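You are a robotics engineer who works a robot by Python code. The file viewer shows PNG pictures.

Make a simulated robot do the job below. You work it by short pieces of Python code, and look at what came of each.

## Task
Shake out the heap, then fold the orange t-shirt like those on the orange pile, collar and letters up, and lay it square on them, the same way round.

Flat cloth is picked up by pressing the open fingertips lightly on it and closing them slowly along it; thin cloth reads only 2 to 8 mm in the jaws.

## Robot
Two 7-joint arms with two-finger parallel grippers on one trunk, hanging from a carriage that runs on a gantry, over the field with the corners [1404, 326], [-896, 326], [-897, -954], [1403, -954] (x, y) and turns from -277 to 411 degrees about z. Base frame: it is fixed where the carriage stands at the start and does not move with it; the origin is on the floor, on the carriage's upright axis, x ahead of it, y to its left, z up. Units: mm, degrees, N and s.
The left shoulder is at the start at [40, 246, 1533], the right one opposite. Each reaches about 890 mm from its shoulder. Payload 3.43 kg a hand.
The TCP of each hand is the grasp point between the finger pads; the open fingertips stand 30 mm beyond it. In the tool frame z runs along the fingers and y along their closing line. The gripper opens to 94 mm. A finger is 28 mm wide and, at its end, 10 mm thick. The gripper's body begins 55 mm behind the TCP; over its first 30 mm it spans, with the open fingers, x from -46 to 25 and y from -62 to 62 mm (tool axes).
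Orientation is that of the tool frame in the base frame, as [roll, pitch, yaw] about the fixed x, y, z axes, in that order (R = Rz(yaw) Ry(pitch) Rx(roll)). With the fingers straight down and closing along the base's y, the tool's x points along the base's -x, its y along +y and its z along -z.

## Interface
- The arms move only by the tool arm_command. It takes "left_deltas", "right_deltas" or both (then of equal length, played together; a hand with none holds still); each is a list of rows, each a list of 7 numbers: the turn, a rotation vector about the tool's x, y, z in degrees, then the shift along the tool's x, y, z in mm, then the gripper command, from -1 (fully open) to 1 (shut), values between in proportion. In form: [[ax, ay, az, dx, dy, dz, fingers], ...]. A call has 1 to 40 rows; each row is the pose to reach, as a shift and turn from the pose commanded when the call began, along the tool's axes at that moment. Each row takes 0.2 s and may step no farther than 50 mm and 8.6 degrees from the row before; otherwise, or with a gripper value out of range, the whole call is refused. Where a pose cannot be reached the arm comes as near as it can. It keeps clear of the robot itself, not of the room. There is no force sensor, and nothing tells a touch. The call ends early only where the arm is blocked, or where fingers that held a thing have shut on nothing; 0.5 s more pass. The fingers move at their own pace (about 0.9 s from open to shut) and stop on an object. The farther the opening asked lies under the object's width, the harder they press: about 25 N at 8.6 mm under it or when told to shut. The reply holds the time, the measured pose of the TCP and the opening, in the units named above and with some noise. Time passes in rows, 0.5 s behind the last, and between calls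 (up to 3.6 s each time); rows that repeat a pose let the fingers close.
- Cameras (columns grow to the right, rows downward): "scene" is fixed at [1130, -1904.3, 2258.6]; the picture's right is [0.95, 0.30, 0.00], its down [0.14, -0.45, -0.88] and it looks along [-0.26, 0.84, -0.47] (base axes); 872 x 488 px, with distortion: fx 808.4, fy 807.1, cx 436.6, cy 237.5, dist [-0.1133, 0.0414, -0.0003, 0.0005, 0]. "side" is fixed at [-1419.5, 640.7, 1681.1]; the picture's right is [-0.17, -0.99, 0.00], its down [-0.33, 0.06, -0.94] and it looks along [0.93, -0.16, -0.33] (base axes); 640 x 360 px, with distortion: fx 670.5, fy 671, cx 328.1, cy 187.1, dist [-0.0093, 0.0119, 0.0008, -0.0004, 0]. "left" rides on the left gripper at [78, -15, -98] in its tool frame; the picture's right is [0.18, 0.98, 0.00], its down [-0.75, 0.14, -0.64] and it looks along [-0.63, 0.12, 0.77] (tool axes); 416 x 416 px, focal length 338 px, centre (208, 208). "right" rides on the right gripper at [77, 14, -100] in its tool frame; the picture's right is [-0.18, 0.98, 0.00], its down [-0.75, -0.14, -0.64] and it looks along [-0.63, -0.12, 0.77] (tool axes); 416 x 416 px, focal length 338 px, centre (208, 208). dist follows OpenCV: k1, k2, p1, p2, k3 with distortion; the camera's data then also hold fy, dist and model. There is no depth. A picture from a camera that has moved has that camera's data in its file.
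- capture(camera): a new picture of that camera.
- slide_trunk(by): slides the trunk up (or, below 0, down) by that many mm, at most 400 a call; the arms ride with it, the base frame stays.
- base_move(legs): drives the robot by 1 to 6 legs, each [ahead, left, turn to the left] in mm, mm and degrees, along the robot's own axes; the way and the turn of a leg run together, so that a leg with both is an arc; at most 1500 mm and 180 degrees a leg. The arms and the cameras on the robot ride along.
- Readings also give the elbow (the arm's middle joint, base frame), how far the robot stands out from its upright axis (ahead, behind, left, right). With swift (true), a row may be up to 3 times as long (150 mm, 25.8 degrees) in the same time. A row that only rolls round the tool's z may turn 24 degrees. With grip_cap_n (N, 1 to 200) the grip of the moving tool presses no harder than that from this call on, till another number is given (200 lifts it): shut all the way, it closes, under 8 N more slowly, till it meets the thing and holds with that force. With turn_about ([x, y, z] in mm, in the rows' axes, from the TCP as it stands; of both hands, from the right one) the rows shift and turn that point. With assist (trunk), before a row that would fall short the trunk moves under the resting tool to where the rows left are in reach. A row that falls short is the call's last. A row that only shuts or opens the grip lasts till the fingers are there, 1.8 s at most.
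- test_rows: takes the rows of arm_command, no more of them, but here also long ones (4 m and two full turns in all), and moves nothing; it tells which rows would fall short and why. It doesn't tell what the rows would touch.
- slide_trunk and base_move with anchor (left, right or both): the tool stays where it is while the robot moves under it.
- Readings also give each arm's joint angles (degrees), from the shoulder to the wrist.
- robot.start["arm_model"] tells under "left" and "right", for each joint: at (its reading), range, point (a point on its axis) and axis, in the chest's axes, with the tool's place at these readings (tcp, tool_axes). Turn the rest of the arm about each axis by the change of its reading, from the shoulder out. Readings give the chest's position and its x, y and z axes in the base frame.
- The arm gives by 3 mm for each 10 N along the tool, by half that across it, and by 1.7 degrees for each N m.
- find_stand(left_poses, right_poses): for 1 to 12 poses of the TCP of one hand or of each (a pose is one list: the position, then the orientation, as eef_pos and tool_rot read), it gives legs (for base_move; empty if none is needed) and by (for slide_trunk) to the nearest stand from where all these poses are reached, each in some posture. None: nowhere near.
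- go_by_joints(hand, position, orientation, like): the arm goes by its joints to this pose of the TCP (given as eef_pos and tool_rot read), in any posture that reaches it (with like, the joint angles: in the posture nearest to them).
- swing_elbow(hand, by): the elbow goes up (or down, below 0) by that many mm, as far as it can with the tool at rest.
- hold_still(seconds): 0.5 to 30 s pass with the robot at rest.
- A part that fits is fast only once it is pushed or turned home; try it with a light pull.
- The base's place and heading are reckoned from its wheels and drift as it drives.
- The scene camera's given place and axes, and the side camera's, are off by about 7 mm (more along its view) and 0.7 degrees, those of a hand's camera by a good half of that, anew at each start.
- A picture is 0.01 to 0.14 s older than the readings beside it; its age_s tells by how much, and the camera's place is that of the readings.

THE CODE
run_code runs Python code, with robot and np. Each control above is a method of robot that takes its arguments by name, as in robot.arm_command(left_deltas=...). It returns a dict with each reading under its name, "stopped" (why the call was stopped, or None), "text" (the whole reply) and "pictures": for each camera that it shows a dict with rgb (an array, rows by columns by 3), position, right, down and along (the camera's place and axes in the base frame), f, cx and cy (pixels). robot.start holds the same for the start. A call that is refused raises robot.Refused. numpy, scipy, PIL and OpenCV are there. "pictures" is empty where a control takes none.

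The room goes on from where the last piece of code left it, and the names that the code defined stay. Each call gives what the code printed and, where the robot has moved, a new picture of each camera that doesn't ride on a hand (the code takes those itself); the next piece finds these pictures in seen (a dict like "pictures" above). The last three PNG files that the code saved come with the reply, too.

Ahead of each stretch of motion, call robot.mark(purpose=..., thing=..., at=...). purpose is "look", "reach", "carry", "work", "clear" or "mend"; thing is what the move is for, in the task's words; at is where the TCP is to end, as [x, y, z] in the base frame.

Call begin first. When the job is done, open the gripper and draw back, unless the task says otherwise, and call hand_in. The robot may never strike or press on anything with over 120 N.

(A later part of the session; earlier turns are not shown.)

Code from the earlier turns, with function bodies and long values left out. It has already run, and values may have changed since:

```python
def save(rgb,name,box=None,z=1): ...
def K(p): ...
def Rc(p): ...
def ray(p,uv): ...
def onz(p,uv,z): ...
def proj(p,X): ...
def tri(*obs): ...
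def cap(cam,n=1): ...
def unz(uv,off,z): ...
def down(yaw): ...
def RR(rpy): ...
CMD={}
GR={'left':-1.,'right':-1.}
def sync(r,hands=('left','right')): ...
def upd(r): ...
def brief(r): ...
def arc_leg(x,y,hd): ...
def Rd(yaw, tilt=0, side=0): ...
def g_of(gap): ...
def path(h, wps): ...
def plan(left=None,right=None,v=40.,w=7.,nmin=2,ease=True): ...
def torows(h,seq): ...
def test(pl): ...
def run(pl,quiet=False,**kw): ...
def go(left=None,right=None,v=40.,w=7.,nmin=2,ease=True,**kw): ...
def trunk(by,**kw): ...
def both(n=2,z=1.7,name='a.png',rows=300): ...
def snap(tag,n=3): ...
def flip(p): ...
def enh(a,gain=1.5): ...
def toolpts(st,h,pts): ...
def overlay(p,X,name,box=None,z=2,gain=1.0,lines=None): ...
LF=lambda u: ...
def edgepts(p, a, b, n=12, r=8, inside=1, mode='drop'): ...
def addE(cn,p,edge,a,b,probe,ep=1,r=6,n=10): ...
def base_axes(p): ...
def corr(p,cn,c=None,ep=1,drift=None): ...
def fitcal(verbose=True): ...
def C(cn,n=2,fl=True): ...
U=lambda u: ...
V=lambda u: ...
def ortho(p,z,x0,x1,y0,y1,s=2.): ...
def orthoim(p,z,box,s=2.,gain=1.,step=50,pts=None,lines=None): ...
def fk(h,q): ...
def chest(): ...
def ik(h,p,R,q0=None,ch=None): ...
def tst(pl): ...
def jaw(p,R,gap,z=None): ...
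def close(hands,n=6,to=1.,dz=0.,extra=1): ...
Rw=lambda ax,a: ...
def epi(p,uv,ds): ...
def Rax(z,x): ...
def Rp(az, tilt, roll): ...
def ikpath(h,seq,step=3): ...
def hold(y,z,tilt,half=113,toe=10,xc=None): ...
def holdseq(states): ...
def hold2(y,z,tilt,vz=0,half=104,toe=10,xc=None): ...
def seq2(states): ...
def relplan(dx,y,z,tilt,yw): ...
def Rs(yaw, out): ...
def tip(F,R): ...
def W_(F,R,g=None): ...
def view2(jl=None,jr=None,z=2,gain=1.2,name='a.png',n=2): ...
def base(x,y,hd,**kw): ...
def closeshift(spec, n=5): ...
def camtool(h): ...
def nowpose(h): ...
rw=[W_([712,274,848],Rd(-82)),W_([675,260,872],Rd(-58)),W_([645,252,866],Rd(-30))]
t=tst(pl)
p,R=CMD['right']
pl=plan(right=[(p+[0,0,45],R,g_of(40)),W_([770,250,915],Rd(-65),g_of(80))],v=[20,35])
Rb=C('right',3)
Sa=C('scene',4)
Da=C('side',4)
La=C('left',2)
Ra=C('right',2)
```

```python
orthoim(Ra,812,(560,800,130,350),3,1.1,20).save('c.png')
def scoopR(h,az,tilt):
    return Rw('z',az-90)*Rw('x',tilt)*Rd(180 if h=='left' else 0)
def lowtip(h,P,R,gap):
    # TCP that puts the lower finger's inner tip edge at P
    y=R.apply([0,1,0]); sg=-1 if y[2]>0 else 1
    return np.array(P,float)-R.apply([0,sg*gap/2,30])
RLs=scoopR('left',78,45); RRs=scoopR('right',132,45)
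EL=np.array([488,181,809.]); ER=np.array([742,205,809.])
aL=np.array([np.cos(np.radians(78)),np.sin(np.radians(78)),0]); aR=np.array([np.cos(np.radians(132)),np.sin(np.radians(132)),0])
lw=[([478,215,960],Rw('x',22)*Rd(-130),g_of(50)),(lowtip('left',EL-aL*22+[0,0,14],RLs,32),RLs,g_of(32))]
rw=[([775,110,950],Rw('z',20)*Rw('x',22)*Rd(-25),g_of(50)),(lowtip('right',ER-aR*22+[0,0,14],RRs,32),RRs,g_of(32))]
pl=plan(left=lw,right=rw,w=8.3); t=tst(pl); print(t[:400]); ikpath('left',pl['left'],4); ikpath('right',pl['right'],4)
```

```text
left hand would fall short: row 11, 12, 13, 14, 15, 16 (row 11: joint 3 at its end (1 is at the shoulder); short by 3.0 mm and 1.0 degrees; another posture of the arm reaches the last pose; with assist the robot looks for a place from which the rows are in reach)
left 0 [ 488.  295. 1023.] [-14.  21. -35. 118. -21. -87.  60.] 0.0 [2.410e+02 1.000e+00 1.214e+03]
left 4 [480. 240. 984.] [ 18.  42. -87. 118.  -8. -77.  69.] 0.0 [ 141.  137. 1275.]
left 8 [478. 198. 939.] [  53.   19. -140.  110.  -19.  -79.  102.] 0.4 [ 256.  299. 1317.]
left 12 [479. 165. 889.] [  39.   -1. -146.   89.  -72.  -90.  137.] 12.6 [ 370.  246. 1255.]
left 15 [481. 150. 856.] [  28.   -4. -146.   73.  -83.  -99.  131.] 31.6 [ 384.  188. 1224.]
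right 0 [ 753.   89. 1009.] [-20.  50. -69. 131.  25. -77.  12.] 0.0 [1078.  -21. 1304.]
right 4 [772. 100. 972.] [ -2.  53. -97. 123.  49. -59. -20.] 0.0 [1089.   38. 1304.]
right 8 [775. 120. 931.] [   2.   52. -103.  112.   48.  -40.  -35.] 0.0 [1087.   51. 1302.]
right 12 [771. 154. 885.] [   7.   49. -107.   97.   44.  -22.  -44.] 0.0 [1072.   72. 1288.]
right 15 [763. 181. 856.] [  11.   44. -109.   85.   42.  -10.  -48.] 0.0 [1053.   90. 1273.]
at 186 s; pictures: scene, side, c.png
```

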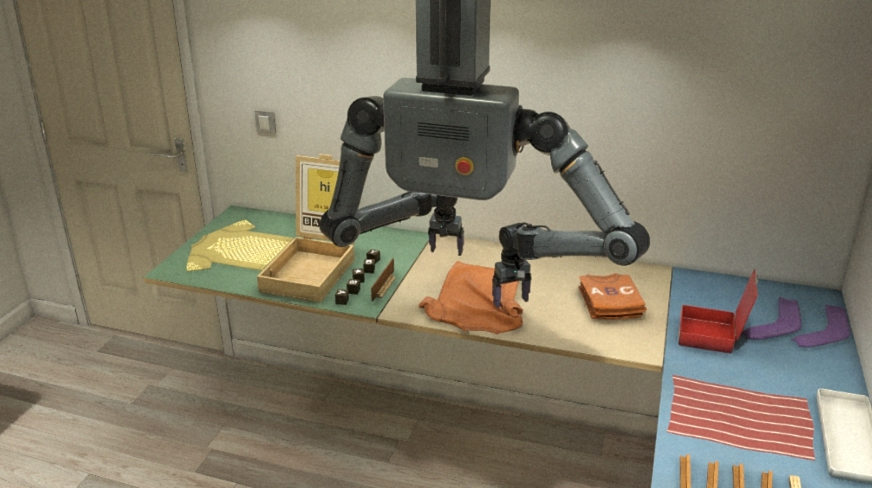

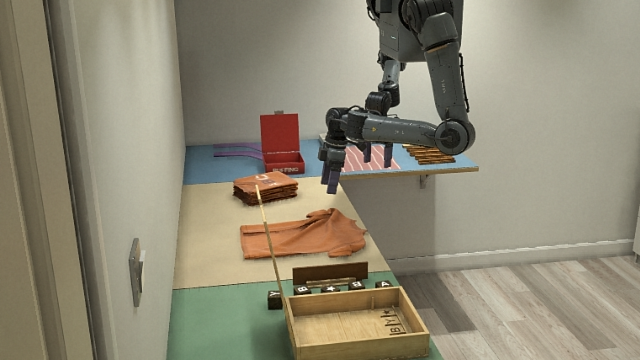

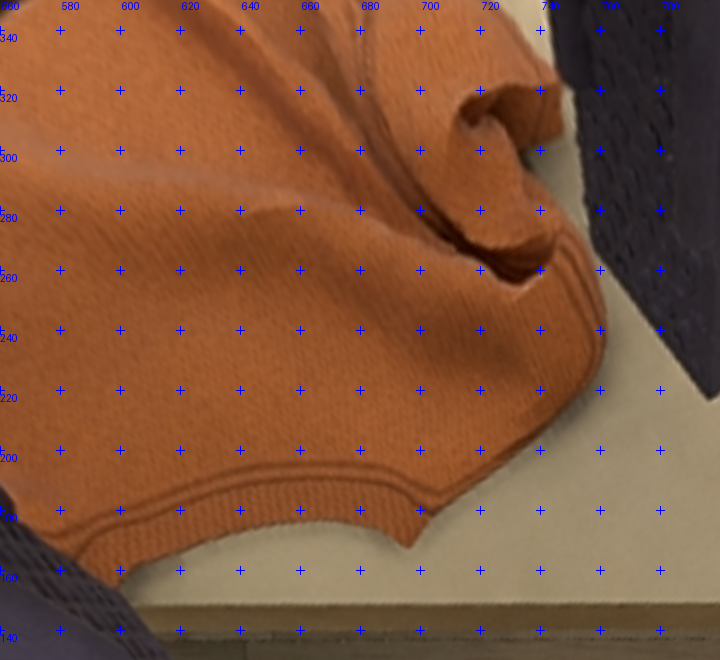

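```python
ER=np.array([744,208,809.])
lw=[([475,215,915],Rd(-135),g_of(50)),(lowtip('left',EL-aL*22+[0,0,14],RLs,32),RLs,g_of(32))]
rw=[([772,120,935],Rw('z',20)*Rw('x',22)*Rd(-25),g_of(50)),(lowtip('right',ER-aR*22+[0,0,14],RRs,32),RRs,g_of(32))]
pl=plan(left=lw,right=rw,w=8.3); t=tst(pl); print(t[:400]); ikpath('left',pl['left'],4)
if 'every row' in t:
    robot.mark(purpose='reach',thing='the shoulders of the orange t-shirt',at=list(pl['right'][-1][0]))
    run(pl)
    def lowline(h,E,a,R):
        x=R.apply([1,0,0]); return [[E+x*14,E-x*14],[E+x*14+a*26,E-x*14+a*26]]
    Lb,Rb=view2(lowline('left',EL,aL,RLs),lowline('right',ER,aR,RRs),gain=1.3)
```

```text
every row is in reach
left 0 [ 487.  294. 1016.] [-15.  18. -32. 117. -23. -87.  56.] 0.0 [ 256.   -9. 1211.]
left 4 [477. 236. 939.] [-15.  24. -37. 107. -34. -76.  44.] 0.0 [ 226.   -6. 1220.]
left 8 [475. 194. 893.] [  9.  37. -86. 103.  -1. -68.  29.] 0.0 [ 166.  102. 1249.]
left 12 [477. 163. 863.] [  24.   22. -135.   87.   60.  -63.   -7.] 0.0 [ 237.  162. 1231.]
left 15 [481. 150. 856.] [   8.   23. -122.   75.   72.  -39.  -37.] 0.0 [ 236.   80. 1213.]
left err [0.2 0.5 0.5] 0.2
right err [-0.1 -1.   0.1] 0.3
t 189.8 stopped None
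  left [481.6, 150.3, 856.0] [134.9, -0.1, 168.1] gap 33.2 q [13.0, 20.4, -131.9, 74.0, 75.1, -46.0, -32.0] el [249.0, 104.0, 1212.0]
  right [765.2, 183.3, 855.6] [-134.7, 0.1, 42.0] gap 33.2 q [15.1, 43.2, -115.9, 84.5, 44.7, -11.7, -44.7] el [1049.0, 106.0, 1273.0]
  base [591.2, 9.0, 90.0] chest [591.5, 10.7, 1534.2]
at 190 s; pictures: scene, side, a.png
```

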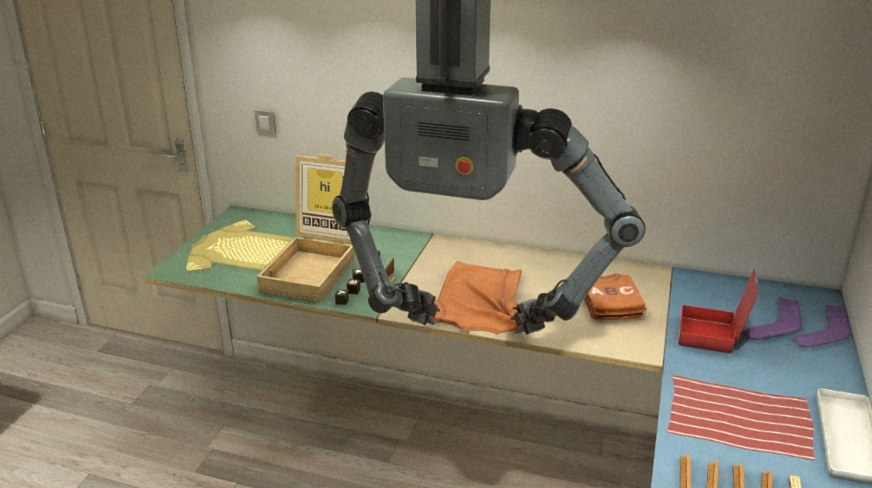

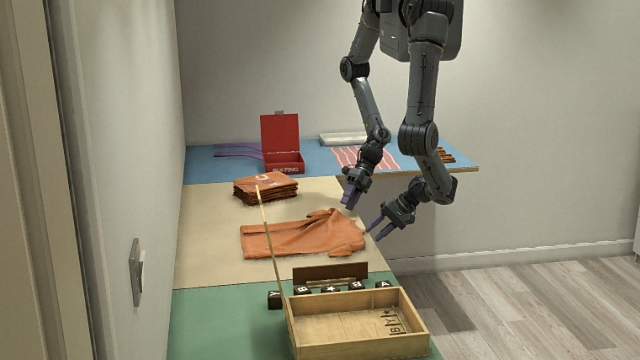

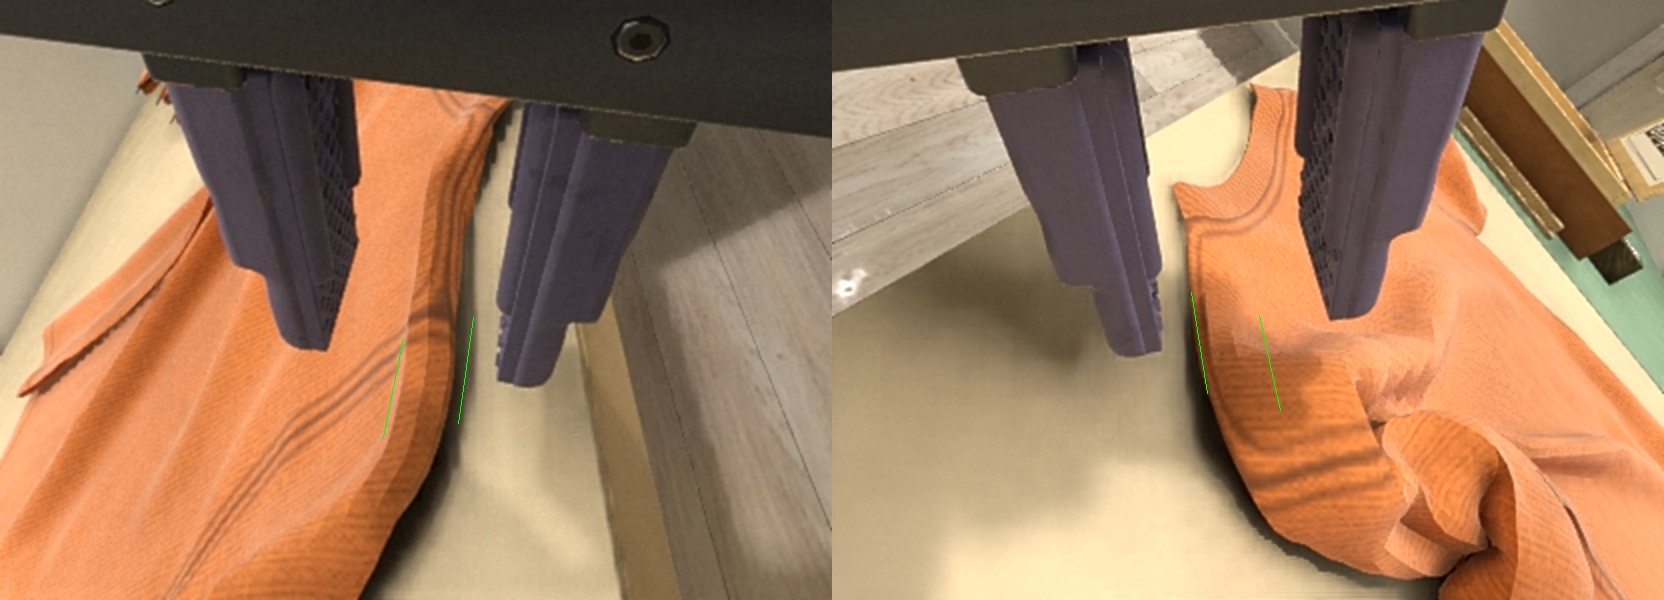

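```python
EL=np.array([492,185,806.5]); ER=np.array([745,209,806.5])
lw=[(lowtip('left',EL-aL*12,RLs,32),RLs,None),(lowtip('left',EL+aL*26,RLs,32),RLs,None)]
rw=[(lowtip('right',ER-aR*12,RRs,32),RRs,None),(lowtip('right',ER+aR*26,RRs,32),RRs,None)]
pl=plan(left=lw,right=rw,v=[12,14]); t=tst(pl); print(t[:300])
if 'every row' in t:
    run(pl)
    Lb,Rb=view2(gain=1.3)
    Da=C('side',3); overlay(Da,None,'c.png',(290,180,410,275),8,1.05)
```

```text
every row is in reach
left err [-0.6 -1.4  1.3] 0.4
right err [-2.  -0.5  0.6] 0.3
t 192.0 stopped None
  left [494.7, 199.3, 840.3] [135.4, 0.0, 168.0] gap 33.2 q [12.1, 22.0, -119.2, 72.7, 62.8, -40.6, -31.3] el [244.0, 104.0, 1213.0]
  right [732.2, 220.5, 839.6] [-134.7, 0.1, 42.1] gap 31.6 q [18.2, 37.8, -115.0, 80.0, 40.4, -13.9, -41.3] el [1023.0, 127.0, 1258.0]
  base [591.2, 9.1, 90.0] chest [591.2, 10.4, 1533.1]
at 192 s; pictures: scene, side, a.png, c.png
```

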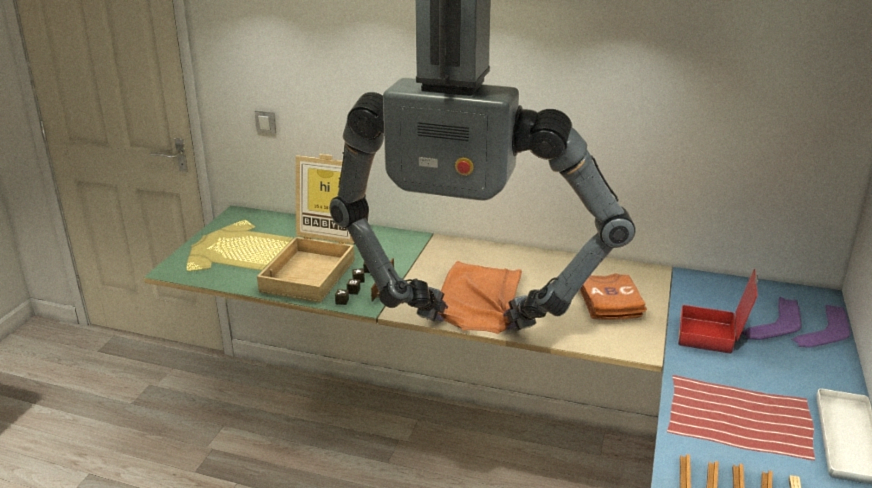

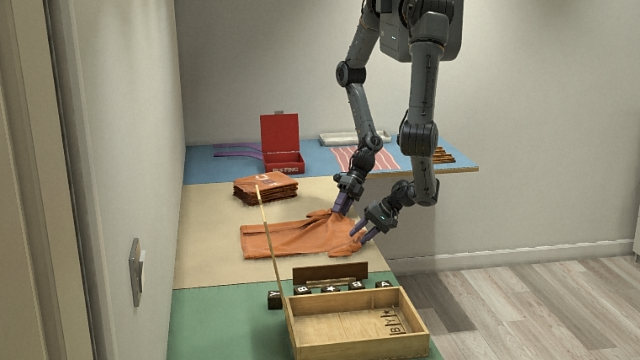

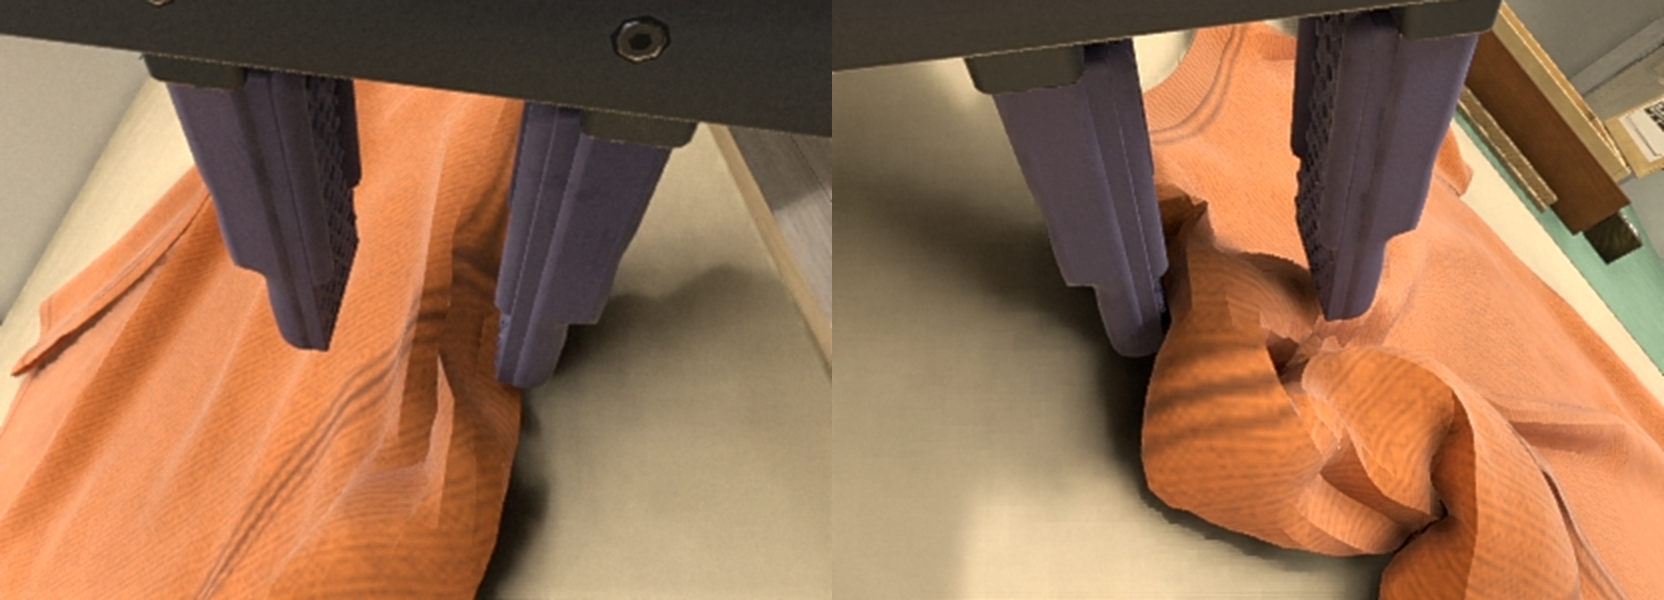

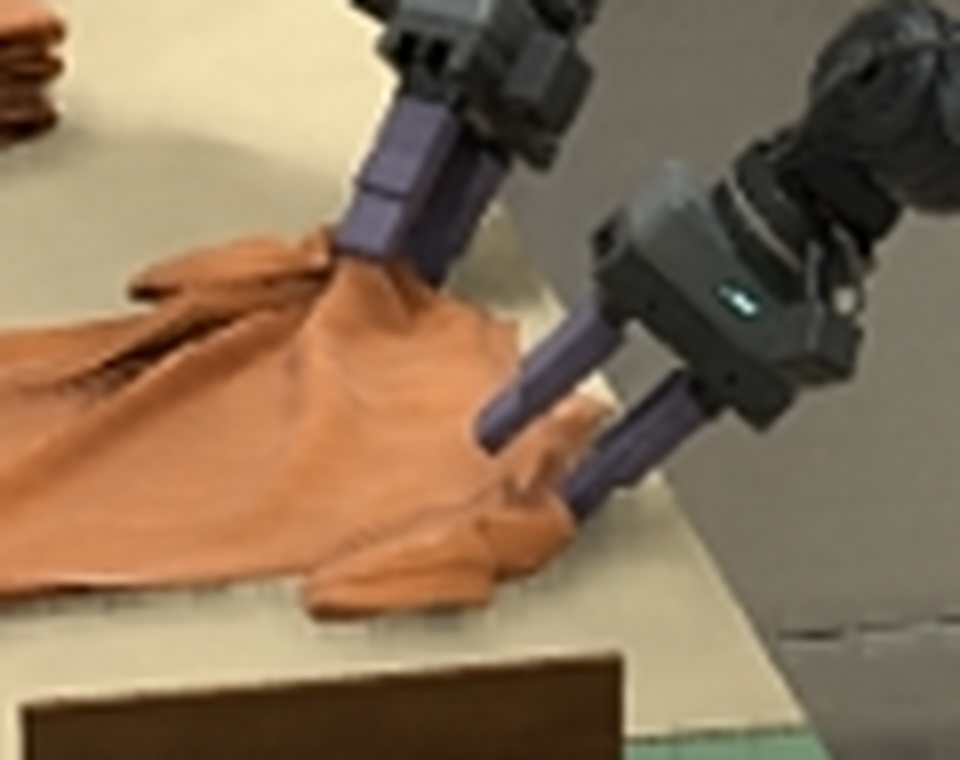

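```python
RLv=Rd(168); RRv=Rd(42)
lw=[(CMD['left'][0]-aL*14+[0,0,14],scoopR('left',78,36),None),W_([495,203,858],RLv,g_of(44))]
rw=[(CMD['right'][0]-aR*14+[0,0,14],scoopR('right',132,36),None),W_([731,213,858],RRv,g_of(44))]
pl=plan(left=lw,right=rw,v=25,w=8); t=tst(pl); print(t[:300])
if 'every row' in t:
    run(pl)
    Lb,Rb=view2([jaw([495,203,838],RLv,44)],[jaw([731,213,838],RRv,44)],gain=1.2)
    a=orthoim(Lb,810,(420,600,140,300),4,1.15,20);b=orthoim(Rb,810,(640,820,140,300),4,1.15,20);save(np.hstack([np.array(a),np.array(b)]),'b.png')
```

```text
every row is in reach
left err [-0.2  1.6  0.6] 0.2
right err [ 0.4 -0.4  0.7] 0.4
t 194.0 stopped None
  left [494.8, 204.6, 888.6] [-180.0, 0.0, 168.2] gap 43.4 q [-1.2, 27.9, -57.1, 96.8, -38.5, -67.7, -4.9] el [210.0, 61.0, 1221.0]
  right [731.4, 212.6, 888.7] [-179.8, 0.0, 42.3] gap 43.1 q [27.0, 36.3, -91.0, 98.1, -45.7, -51.8, -2.6] el [1013.0, 182.0, 1273.0]
  base [591.2, 9.0, 90.0] chest [591.6, 10.6, 1533.0]
at 194 s; pictures: scene, side, a.png, b.png
```

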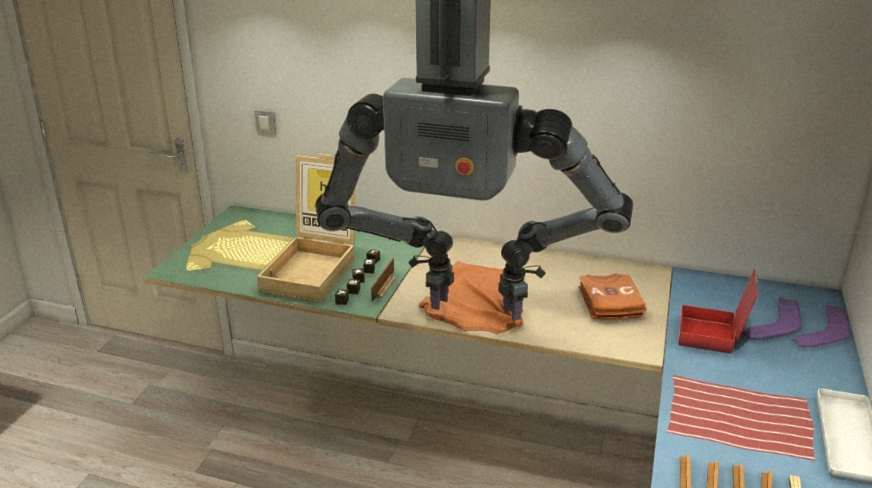

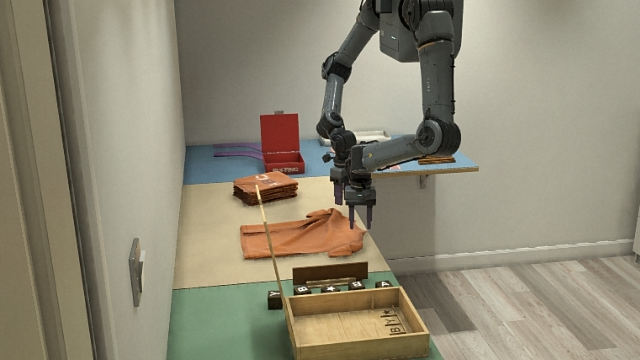

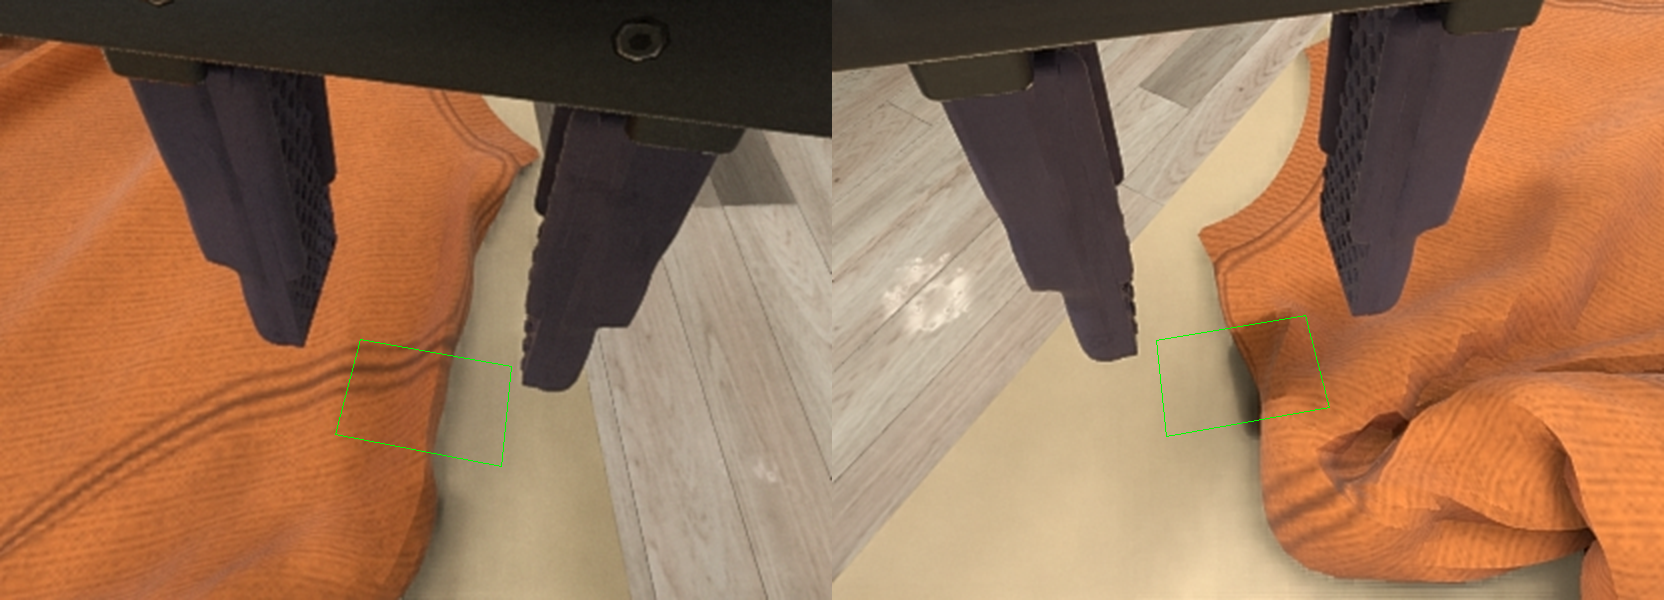

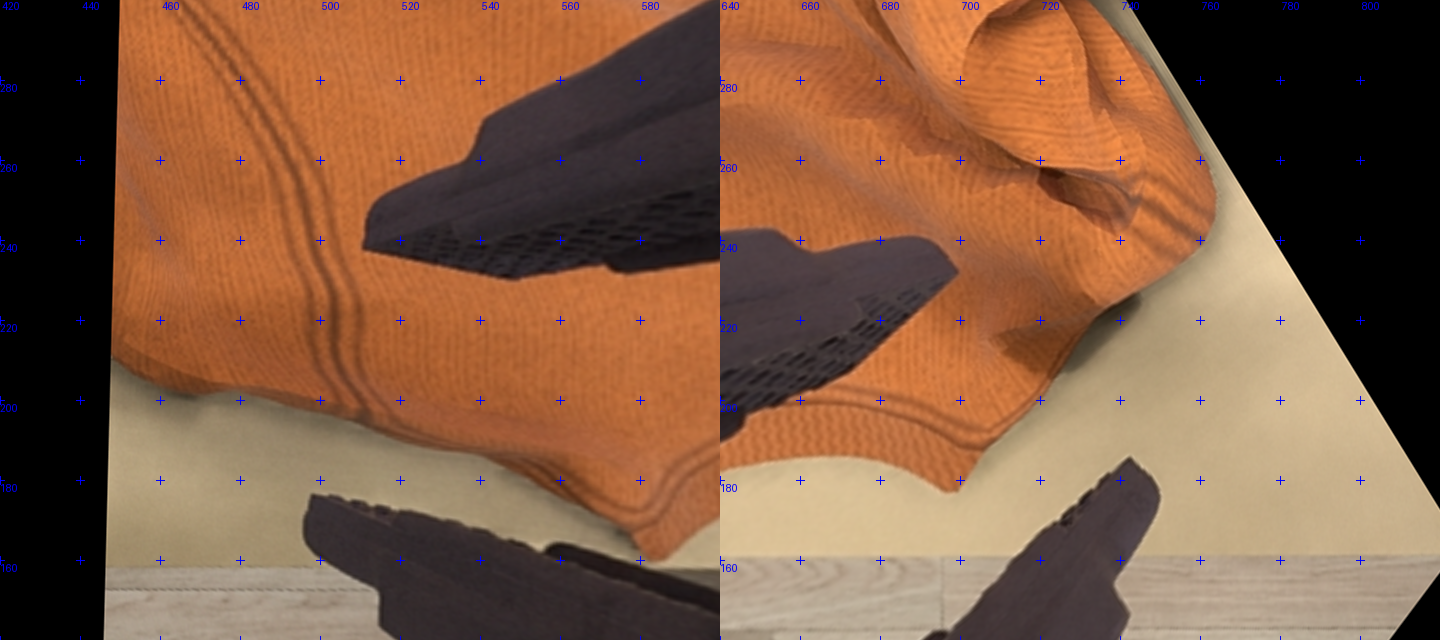

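```python
go(left=[W_([502,207,804],RLv)],right=[W_([726,217,804],RRv)],v=22)
L1_=C('left',1);R1_=C('right',1)
pl={}
for h in('left','right'):
    p,R=CMD[h];g0=GR[h]; pl[h]=[(p+[0,0,.2*i],R,g0+(1-g0)*(i+1)/5) for i in range(5)]; pl[h]+=[pl[h][-1]]
run(pl,grip_cap_n=200)
Lb,Rb=view2(n=1)
save(np.clip(np.hstack([L1_['rgb'][116:],R1_['rgb'][116:]])*1.2,0,255),'b.png',None,1.6)
```

```text
left err [-0.4  1.6  0. ] 0.2
right err [-0.2 -0.5  0.5] 0.3
t 195.2 stopped None
  left [501.6, 208.6, 834.0] [-180.0, 0.0, 168.2] gap 43.4 q [3.9, 24.9, -65.6, 84.3, -28.1, -60.0, -9.7] el [229.0, 86.0, 1215.0]
  right [725.8, 216.5, 834.5] [-179.9, 0.0, 42.3] gap 43.1 q [26.1, 31.2, -94.4, 85.8, -35.9, -46.8, -10.3] el [987.0, 183.0, 1257.0]
  base [591.2, 9.0, 90.0] chest [591.5, 10.6, 1533.1]
left err [0.  0.8 0.4] 0.2
right err [ 0.  -0.7  0.5] 0.4
t 198.2 stopped None
  left [502.0, 207.8, 835.2] [179.9, 0.0, 168.2] gap 3.4 q [3.8, 25.0, -65.6, 84.7, -28.0, -60.1, -9.6] el [228.0, 85.0, 1216.0]
  right [726.0, 216.3, 835.3] [-179.9, -0.3, 42.2] gap 3.1 q [26.0, 31.2, -94.4, 86.0, -36.0, -47.4, -10.1] el [987.0, 182.0, 1257.0]
  base [591.2, 9.0, 90.0] chest [591.5, 10.7, 1533.0]
at 198 s; pictures: scene, side, a.png, b.png
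```

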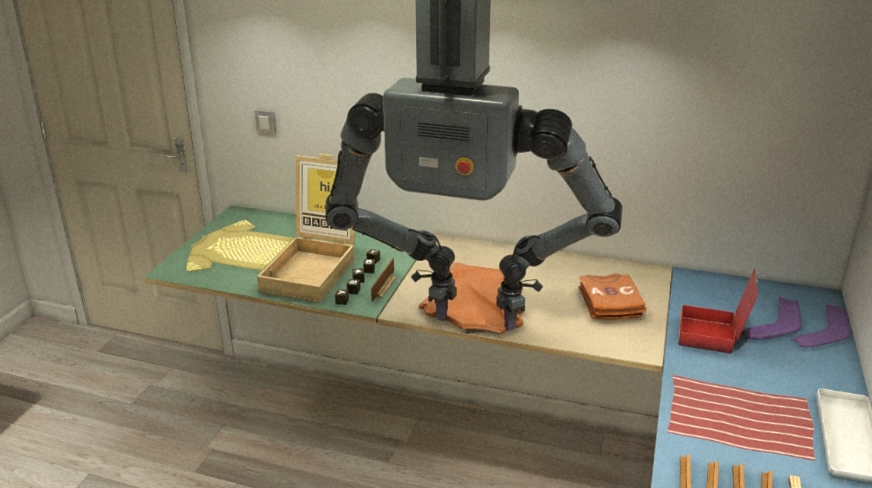

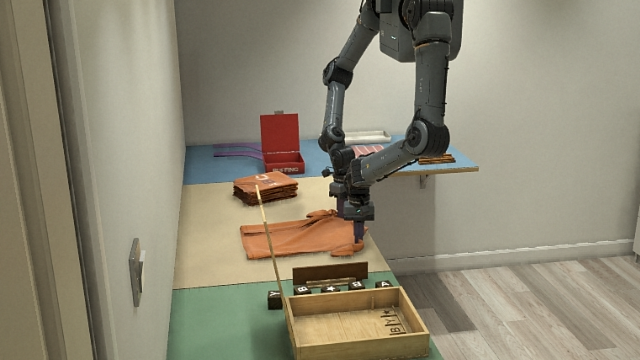

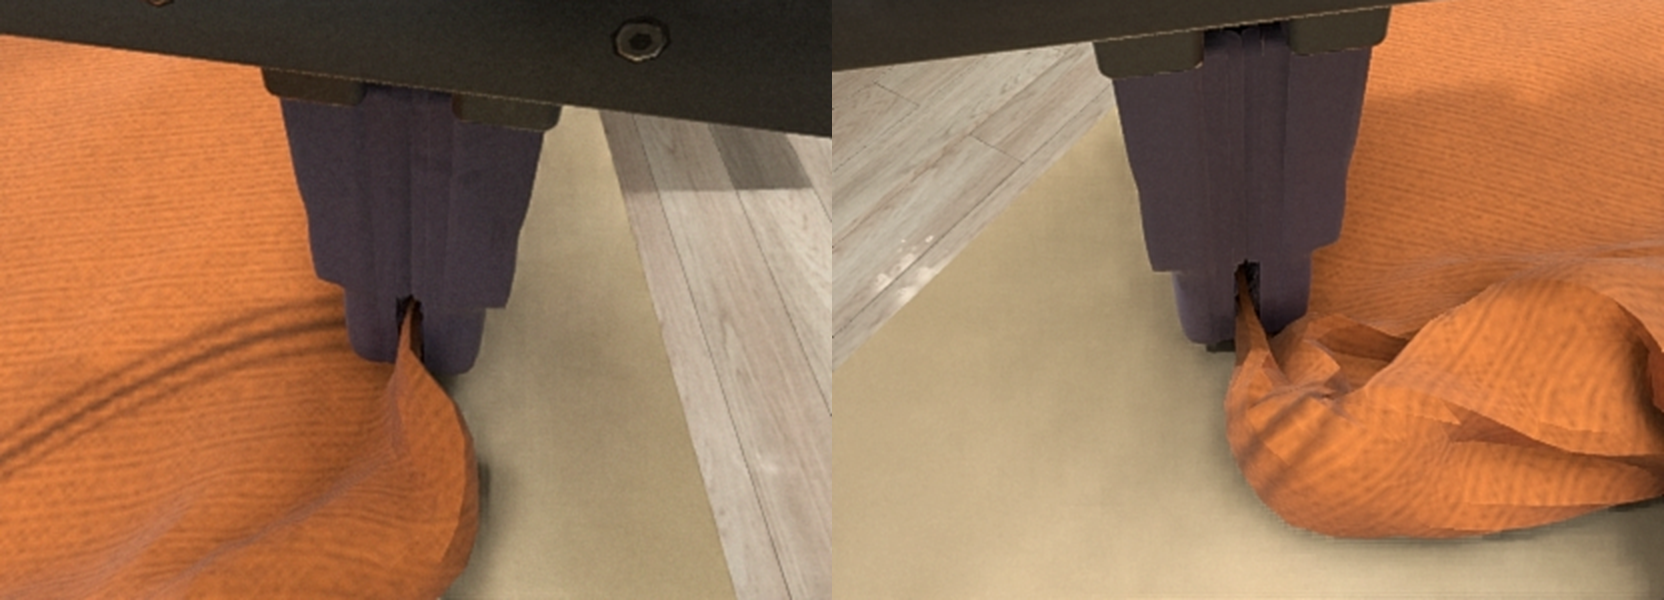

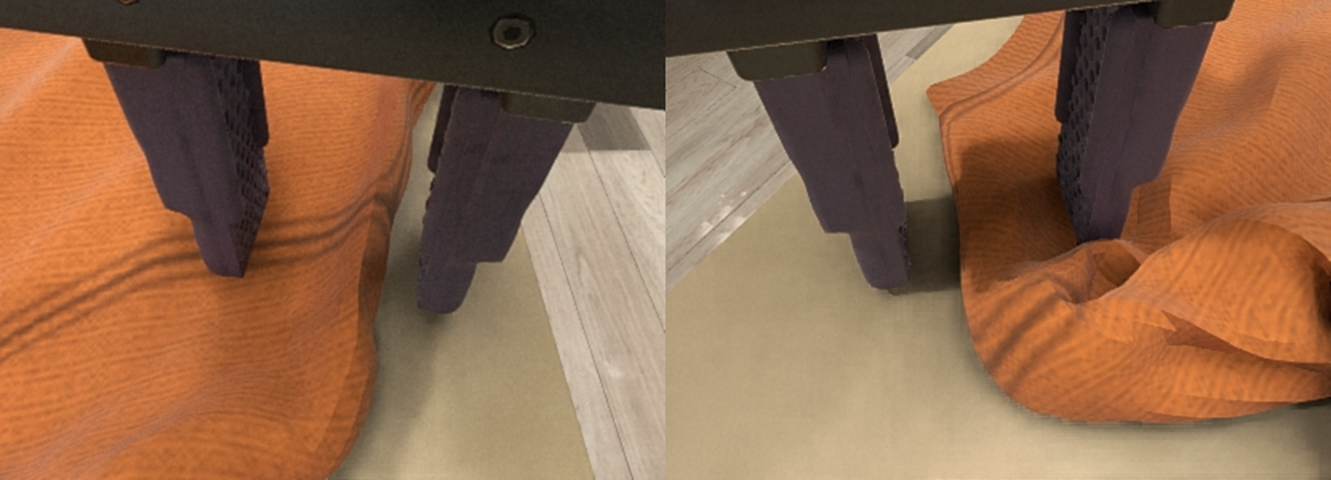

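```python
def hold3(y,z,tilt,vz=0,half=104,toe=10,xc=None,dz=0):
    H=hold2(y,z,tilt,vz,half,toe,xc)
    H['left']=(H['left'][0]-[0,0,dz/2],)+H['left'][1:]; H['right']=(H['right'][0]+[0,0,dz/2],)+H['right'][1:]
    return H
W=[(250,900,12,18,98,5,612,0),(370,1040,38,8,98,10,600,6),(560,1270,58,0,99,10,590,12)]
Hs=[hold3(*w) for w in W]
pl=plan(left=[H['left'] for H in Hs],right=[H['right'] for H in Hs],v=[25,35,38]); t=tst(pl); print(t[:300]); ikpath('left',pl['left'],5); ikpath('right',pl['right'],5)
if 'every row' in t:
    robot.mark(purpose='mend',thing='lift and shake out the orange t-shirt again',at=list(pl['right'][-1][0]))
    run(pl)
    for i in range(3): cap('side',3)
    Lb,Rb=view2(n=1,gain=1.3);Da=C('side',1);Sa=C('scene',1)
    overlay(Da,None,'b.png',(190,70,300,245),5,1.4)
    overlay(Sa,None,'c.png',(430,140,570,280),6,1.4)
```

```text
every row is in reach
left 0 [502. 212. 843.] [  4.  27. -67.  87. -27. -60. -10.] 0.0 [ 219.   87. 1219.]
left 5 [497. 286. 944.] [ 10.  40. -72. 108. -10. -56. -19.] 0.0 [ 149.  108. 1261.]
left 10 [ 484.  403. 1079.] [ 16.  47. -70. 121.  10. -55. -29.] 0.0 [ 118.  132. 1293.]
left 15 [ 477.  522. 1222.] [ 26.  43. -54. 123.  -7. -63. -20.] 0.0 [ 133.  183. 1302.]
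left 17 [ 476.  557. 1266.] [ 29.  40. -48. 121. -13. -64. -19.] 0.0 [ 146.  203. 1302.]
right 0 [726. 220. 843.] [ 26.  33. -94.  88. -34. -47.  -8.] 0.0 [ 996.  179. 1261.]
right 5 [721. 284. 946.] [ 26.  47. -91. 110. -10. -51.  -4.] 0.0 [1064.  161. 1304.]
right 10 [ 711.  403. 1086.] [ 34.  52. -89. 122.   9. -56. -15.] 0.0 [1085.  182. 1340.]
right 15 [ 705.  522. 1233.] [ 42.  48. -68. 124. -16. -63.   0.] 0.0 [1071.  226. 1358.]
right 17 [ 704.  557. 1278.] [ 44.  45. -61. 122. -24. -64.   3.] 0.0 [1058.  242. 1358.]
left err [   7.3 -141.9 -173.3] 16.0
right err [   6.3 -143.7 -176.9] 16.5
!! t: 201.1
left_eef_pos: [483.5, 415.2, 1092.5]
left_tool_rot: [136.4, 7.0, 167.1]
left_finger_gap: 3.4
left_joint angles: [18.3, 47.3, -70.2, 121.1, 9.7, -56.1, -27.9]
left_elbow: [117.0, 140.0, 1298.0]
right_eef_pos: [710.1, 413.4, 1100.9]
right_tool_rot: [-136.9, 7.2, 13.1]
right_finger_gap: 0.0
right_joint angles: [35.4, 52.2, -87.3, 123.0, 6.3, -56.3, -12.8]
right_elbow: [1086.0, 186.0, 1345.0]
left joints allow a turn about the tool's z of: [210.0, -210.0]
right joints allow a turn about the tool's z of: [260.0, -200.0]
trunk travel left (down, up): [-767.0, 14.0]
robot x, y, heading: [591.2, 9.0, 90.0]
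stands out: [440.0, 90.0, 550.0, 560.0]
chest position: [591.6, 10.6, 1533.5]
chest axes: [[0.0013, 1.0, -0.0001], [-1.0, 0.0013, -0.0001], [-0.0001, 0.0001, 1.0]]
stopped in row 12 (right hand): the held thing left the tool; the commanded pose is now the measured one
Traceback (most recent call last):
  File "code76", line 11, in <module>
    run(pl)
    ~~~^^^^
  File "code6", line 56, in run
    sync(r,part.keys()); raise RuntimeError('move fell short')
                         ^^^^^^^^^^^^^^^^^^^^^^^^^^^^^^^^^^^^^
RuntimeError: move fell short
at 201 s; pictures: scene, side
```

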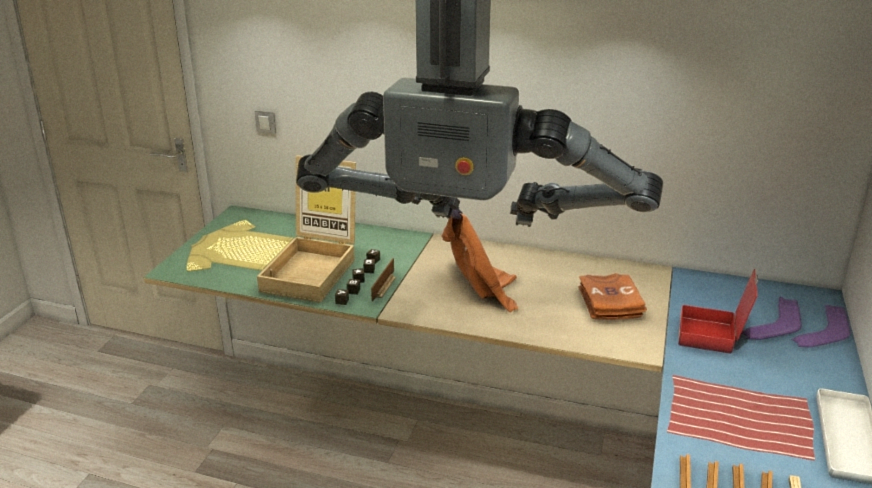

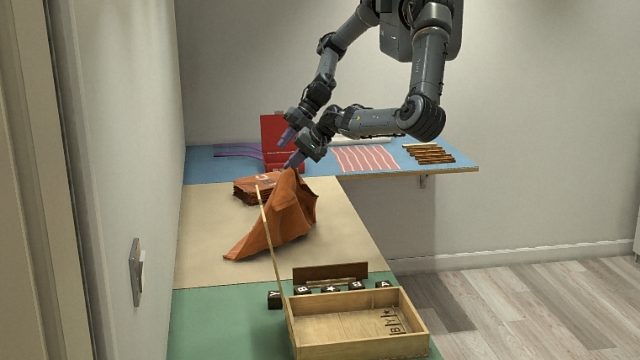

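```python
lw=[([560,495,1220],Rp(78,58,98),None),([622,555,1322],Rp(77,70,102),None)]
rw=[([700,385,1080],Rp(95,68,-50),g_of(50)),([655,375,1050],Rp(92,87,0),g_of(56))]
pl=plan(left=lw,right=rw,v=26,w=8); t=tst(pl); print(t[:300])
if 'every row' in t:
    robot.mark(purpose='mend',thing='the shoulder that slipped',at=[655,375,1050])
    run(pl)
    for i in range(8): cap('side',3)
    Ra=C('right',1);Sa=C('scene',1);Da=C('side',1)
    save(np.clip(Ra['rgb']*1.4,0,255),'a.png',(0,116,416,416),3)
    overlay(Da,None,'b.png',(195,65,300,240),6,1.4)
    overlay(Sa,None,'c.png',(460,140,560,280),6,1.4)
```

```text
every row is in reach
left err [-0.1  0.6  0.1] 0.2
right err [ 0.2 -0.1 -0.1] 0.3
!! t: 205.9
left_eef_pos: [621.9, 555.6, 1322.1]
left_tool_rot: [110.5, -11.3, 162.7]
left_finger_gap: 0.0
left_joint angles: [57.3, 23.2, -89.5, 112.7, 42.2, -72.7, -60.5]
left_elbow: [241.0, 324.0, 1359.0]
right_eef_pos: [655.2, 374.9, 1049.9]
right_tool_rot: [175.3, 87.1, -92.6]
right_finger_gap: 54.9
right_joint angles: [-6.5, 15.8, -69.5, 86.2, 68.8, 5.4, 19.4]
right_elbow: [901.0, 23.0, 1200.0]
left joints allow a turn about the tool's z of: [280.0, -160.0]
right joints allow a turn about the tool's z of: [180.0, -190.0]
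trunk travel left (down, up): [-766.0, 15.0]
robot x, y, heading: [591.2, 9.1, 90.0]
stands out: [580.0, 90.0, 410.0, 390.0]
chest position: [591.5, 10.9, 1533.3]
chest axes: [[0.0012, 1.0, 0.0003], [-1.0, 0.0012, 0.0], [0.0, -0.0003, 1.0]]
stopped in row 15 (left hand): the held thing left the tool; the commanded pose is now the measured one
Traceback (most recent call last):
  File "code77", line 7, in <module>
    run(pl)
    ~~~^^^^
  File "code6", line 56, in run
    sync(r,part.keys()); raise RuntimeError('move fell short')
                         ^^^^^^^^^^^^^^^^^^^^^^^^^^^^^^^^^^^^^
RuntimeError: move fell short
at 206 s; pictures: scene, side
```

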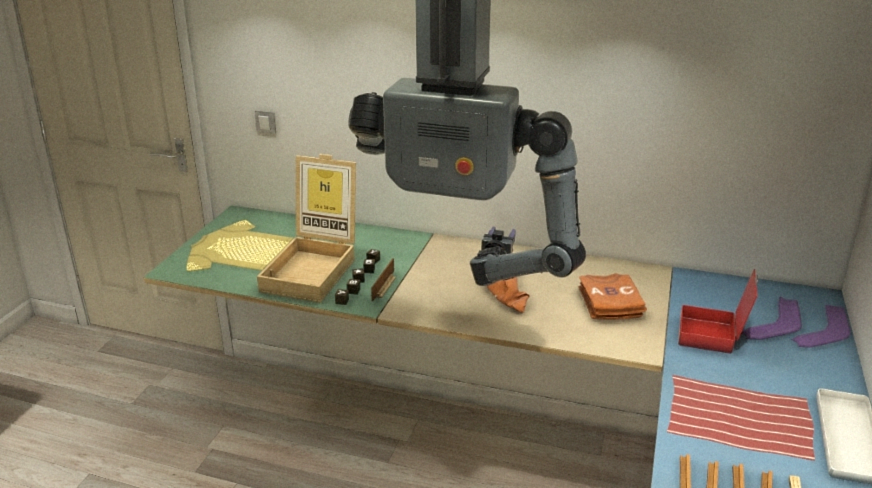

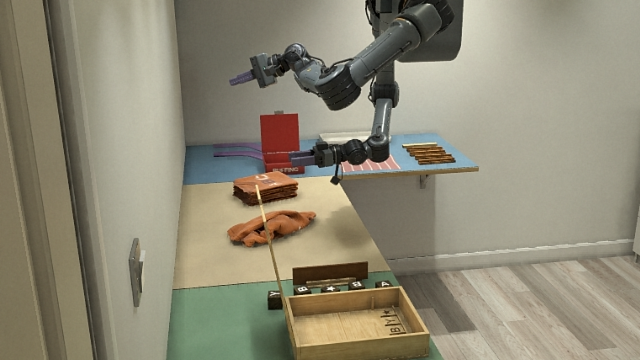

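```python
GR['left']=1.
lw=[([540,470,1200],Rp(75,55,50),g_of(60)),([490,390,1050],Rd(-125,12),-1.)]
rw=[([690,330,1040],Rp(105,50,0),g_of(80)),([730,310,1030],Rd(-60,8),-1.)]
pl=plan(left=lw,right=rw,v=40,w=8.3); t=tst(pl); print(t[:400]); ikpath('left',pl['left'],4); ikpath('right',pl['right'],4)
Da=C('side',6); overlay(Da,None,'b.png',(220,195,330,255),12,1.1)
```

```text
every row is in reach
left 0 [ 614.  548. 1313.] [ 56.  24. -90. 114.  45. -73. -59.] 0.0 [ 236.  319. 1354.]
left 4 [ 560.  495. 1239.] [ 37.  30. -82. 121.  51. -70. -42.] 0.0 [ 201.  242. 1292.]
left 8 [ 521.  444. 1155.] [  7.  26. -51. 123.  26. -74. -23.] 0.0 [ 220.  107. 1222.]
left 12 [ 492.  395. 1061.] [ -9.   4. -27. 113.  22. -89. -32.] 0.0 [ 336.   25. 1194.]
left 13 [ 490.  390. 1050.] [ -9.   2. -25. 111.  22. -90. -33.] 0.0 [ 346.   23. 1194.]
right 0 [ 658.  370. 1049.] [ -7.  18. -70.  90.  67.   2.  18.] 0.0 [ 915.   21. 1203.]
right 4 [ 679.  340. 1043.] [ -8.  31. -70. 110.  56. -25.  12.] 0.0 [ 989.   17. 1230.]
right 8 [ 702.  322. 1037.] [ -6.  41. -62. 122.  29. -55.  23.] 0.0 [1038.   38. 1258.]
right 12 [ 727.  311. 1031.] [-23.   5. -12. 120. -30. -85.  14.] 0.0 [ 863.  -55. 1211.]
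right 13 [ 730.  310. 1030.] [-23.   2. -10. 119. -31. -89.  11.] 0.0 [ 844.  -52. 1209.]
at 207 s; pictures: scene, side, b.png
```

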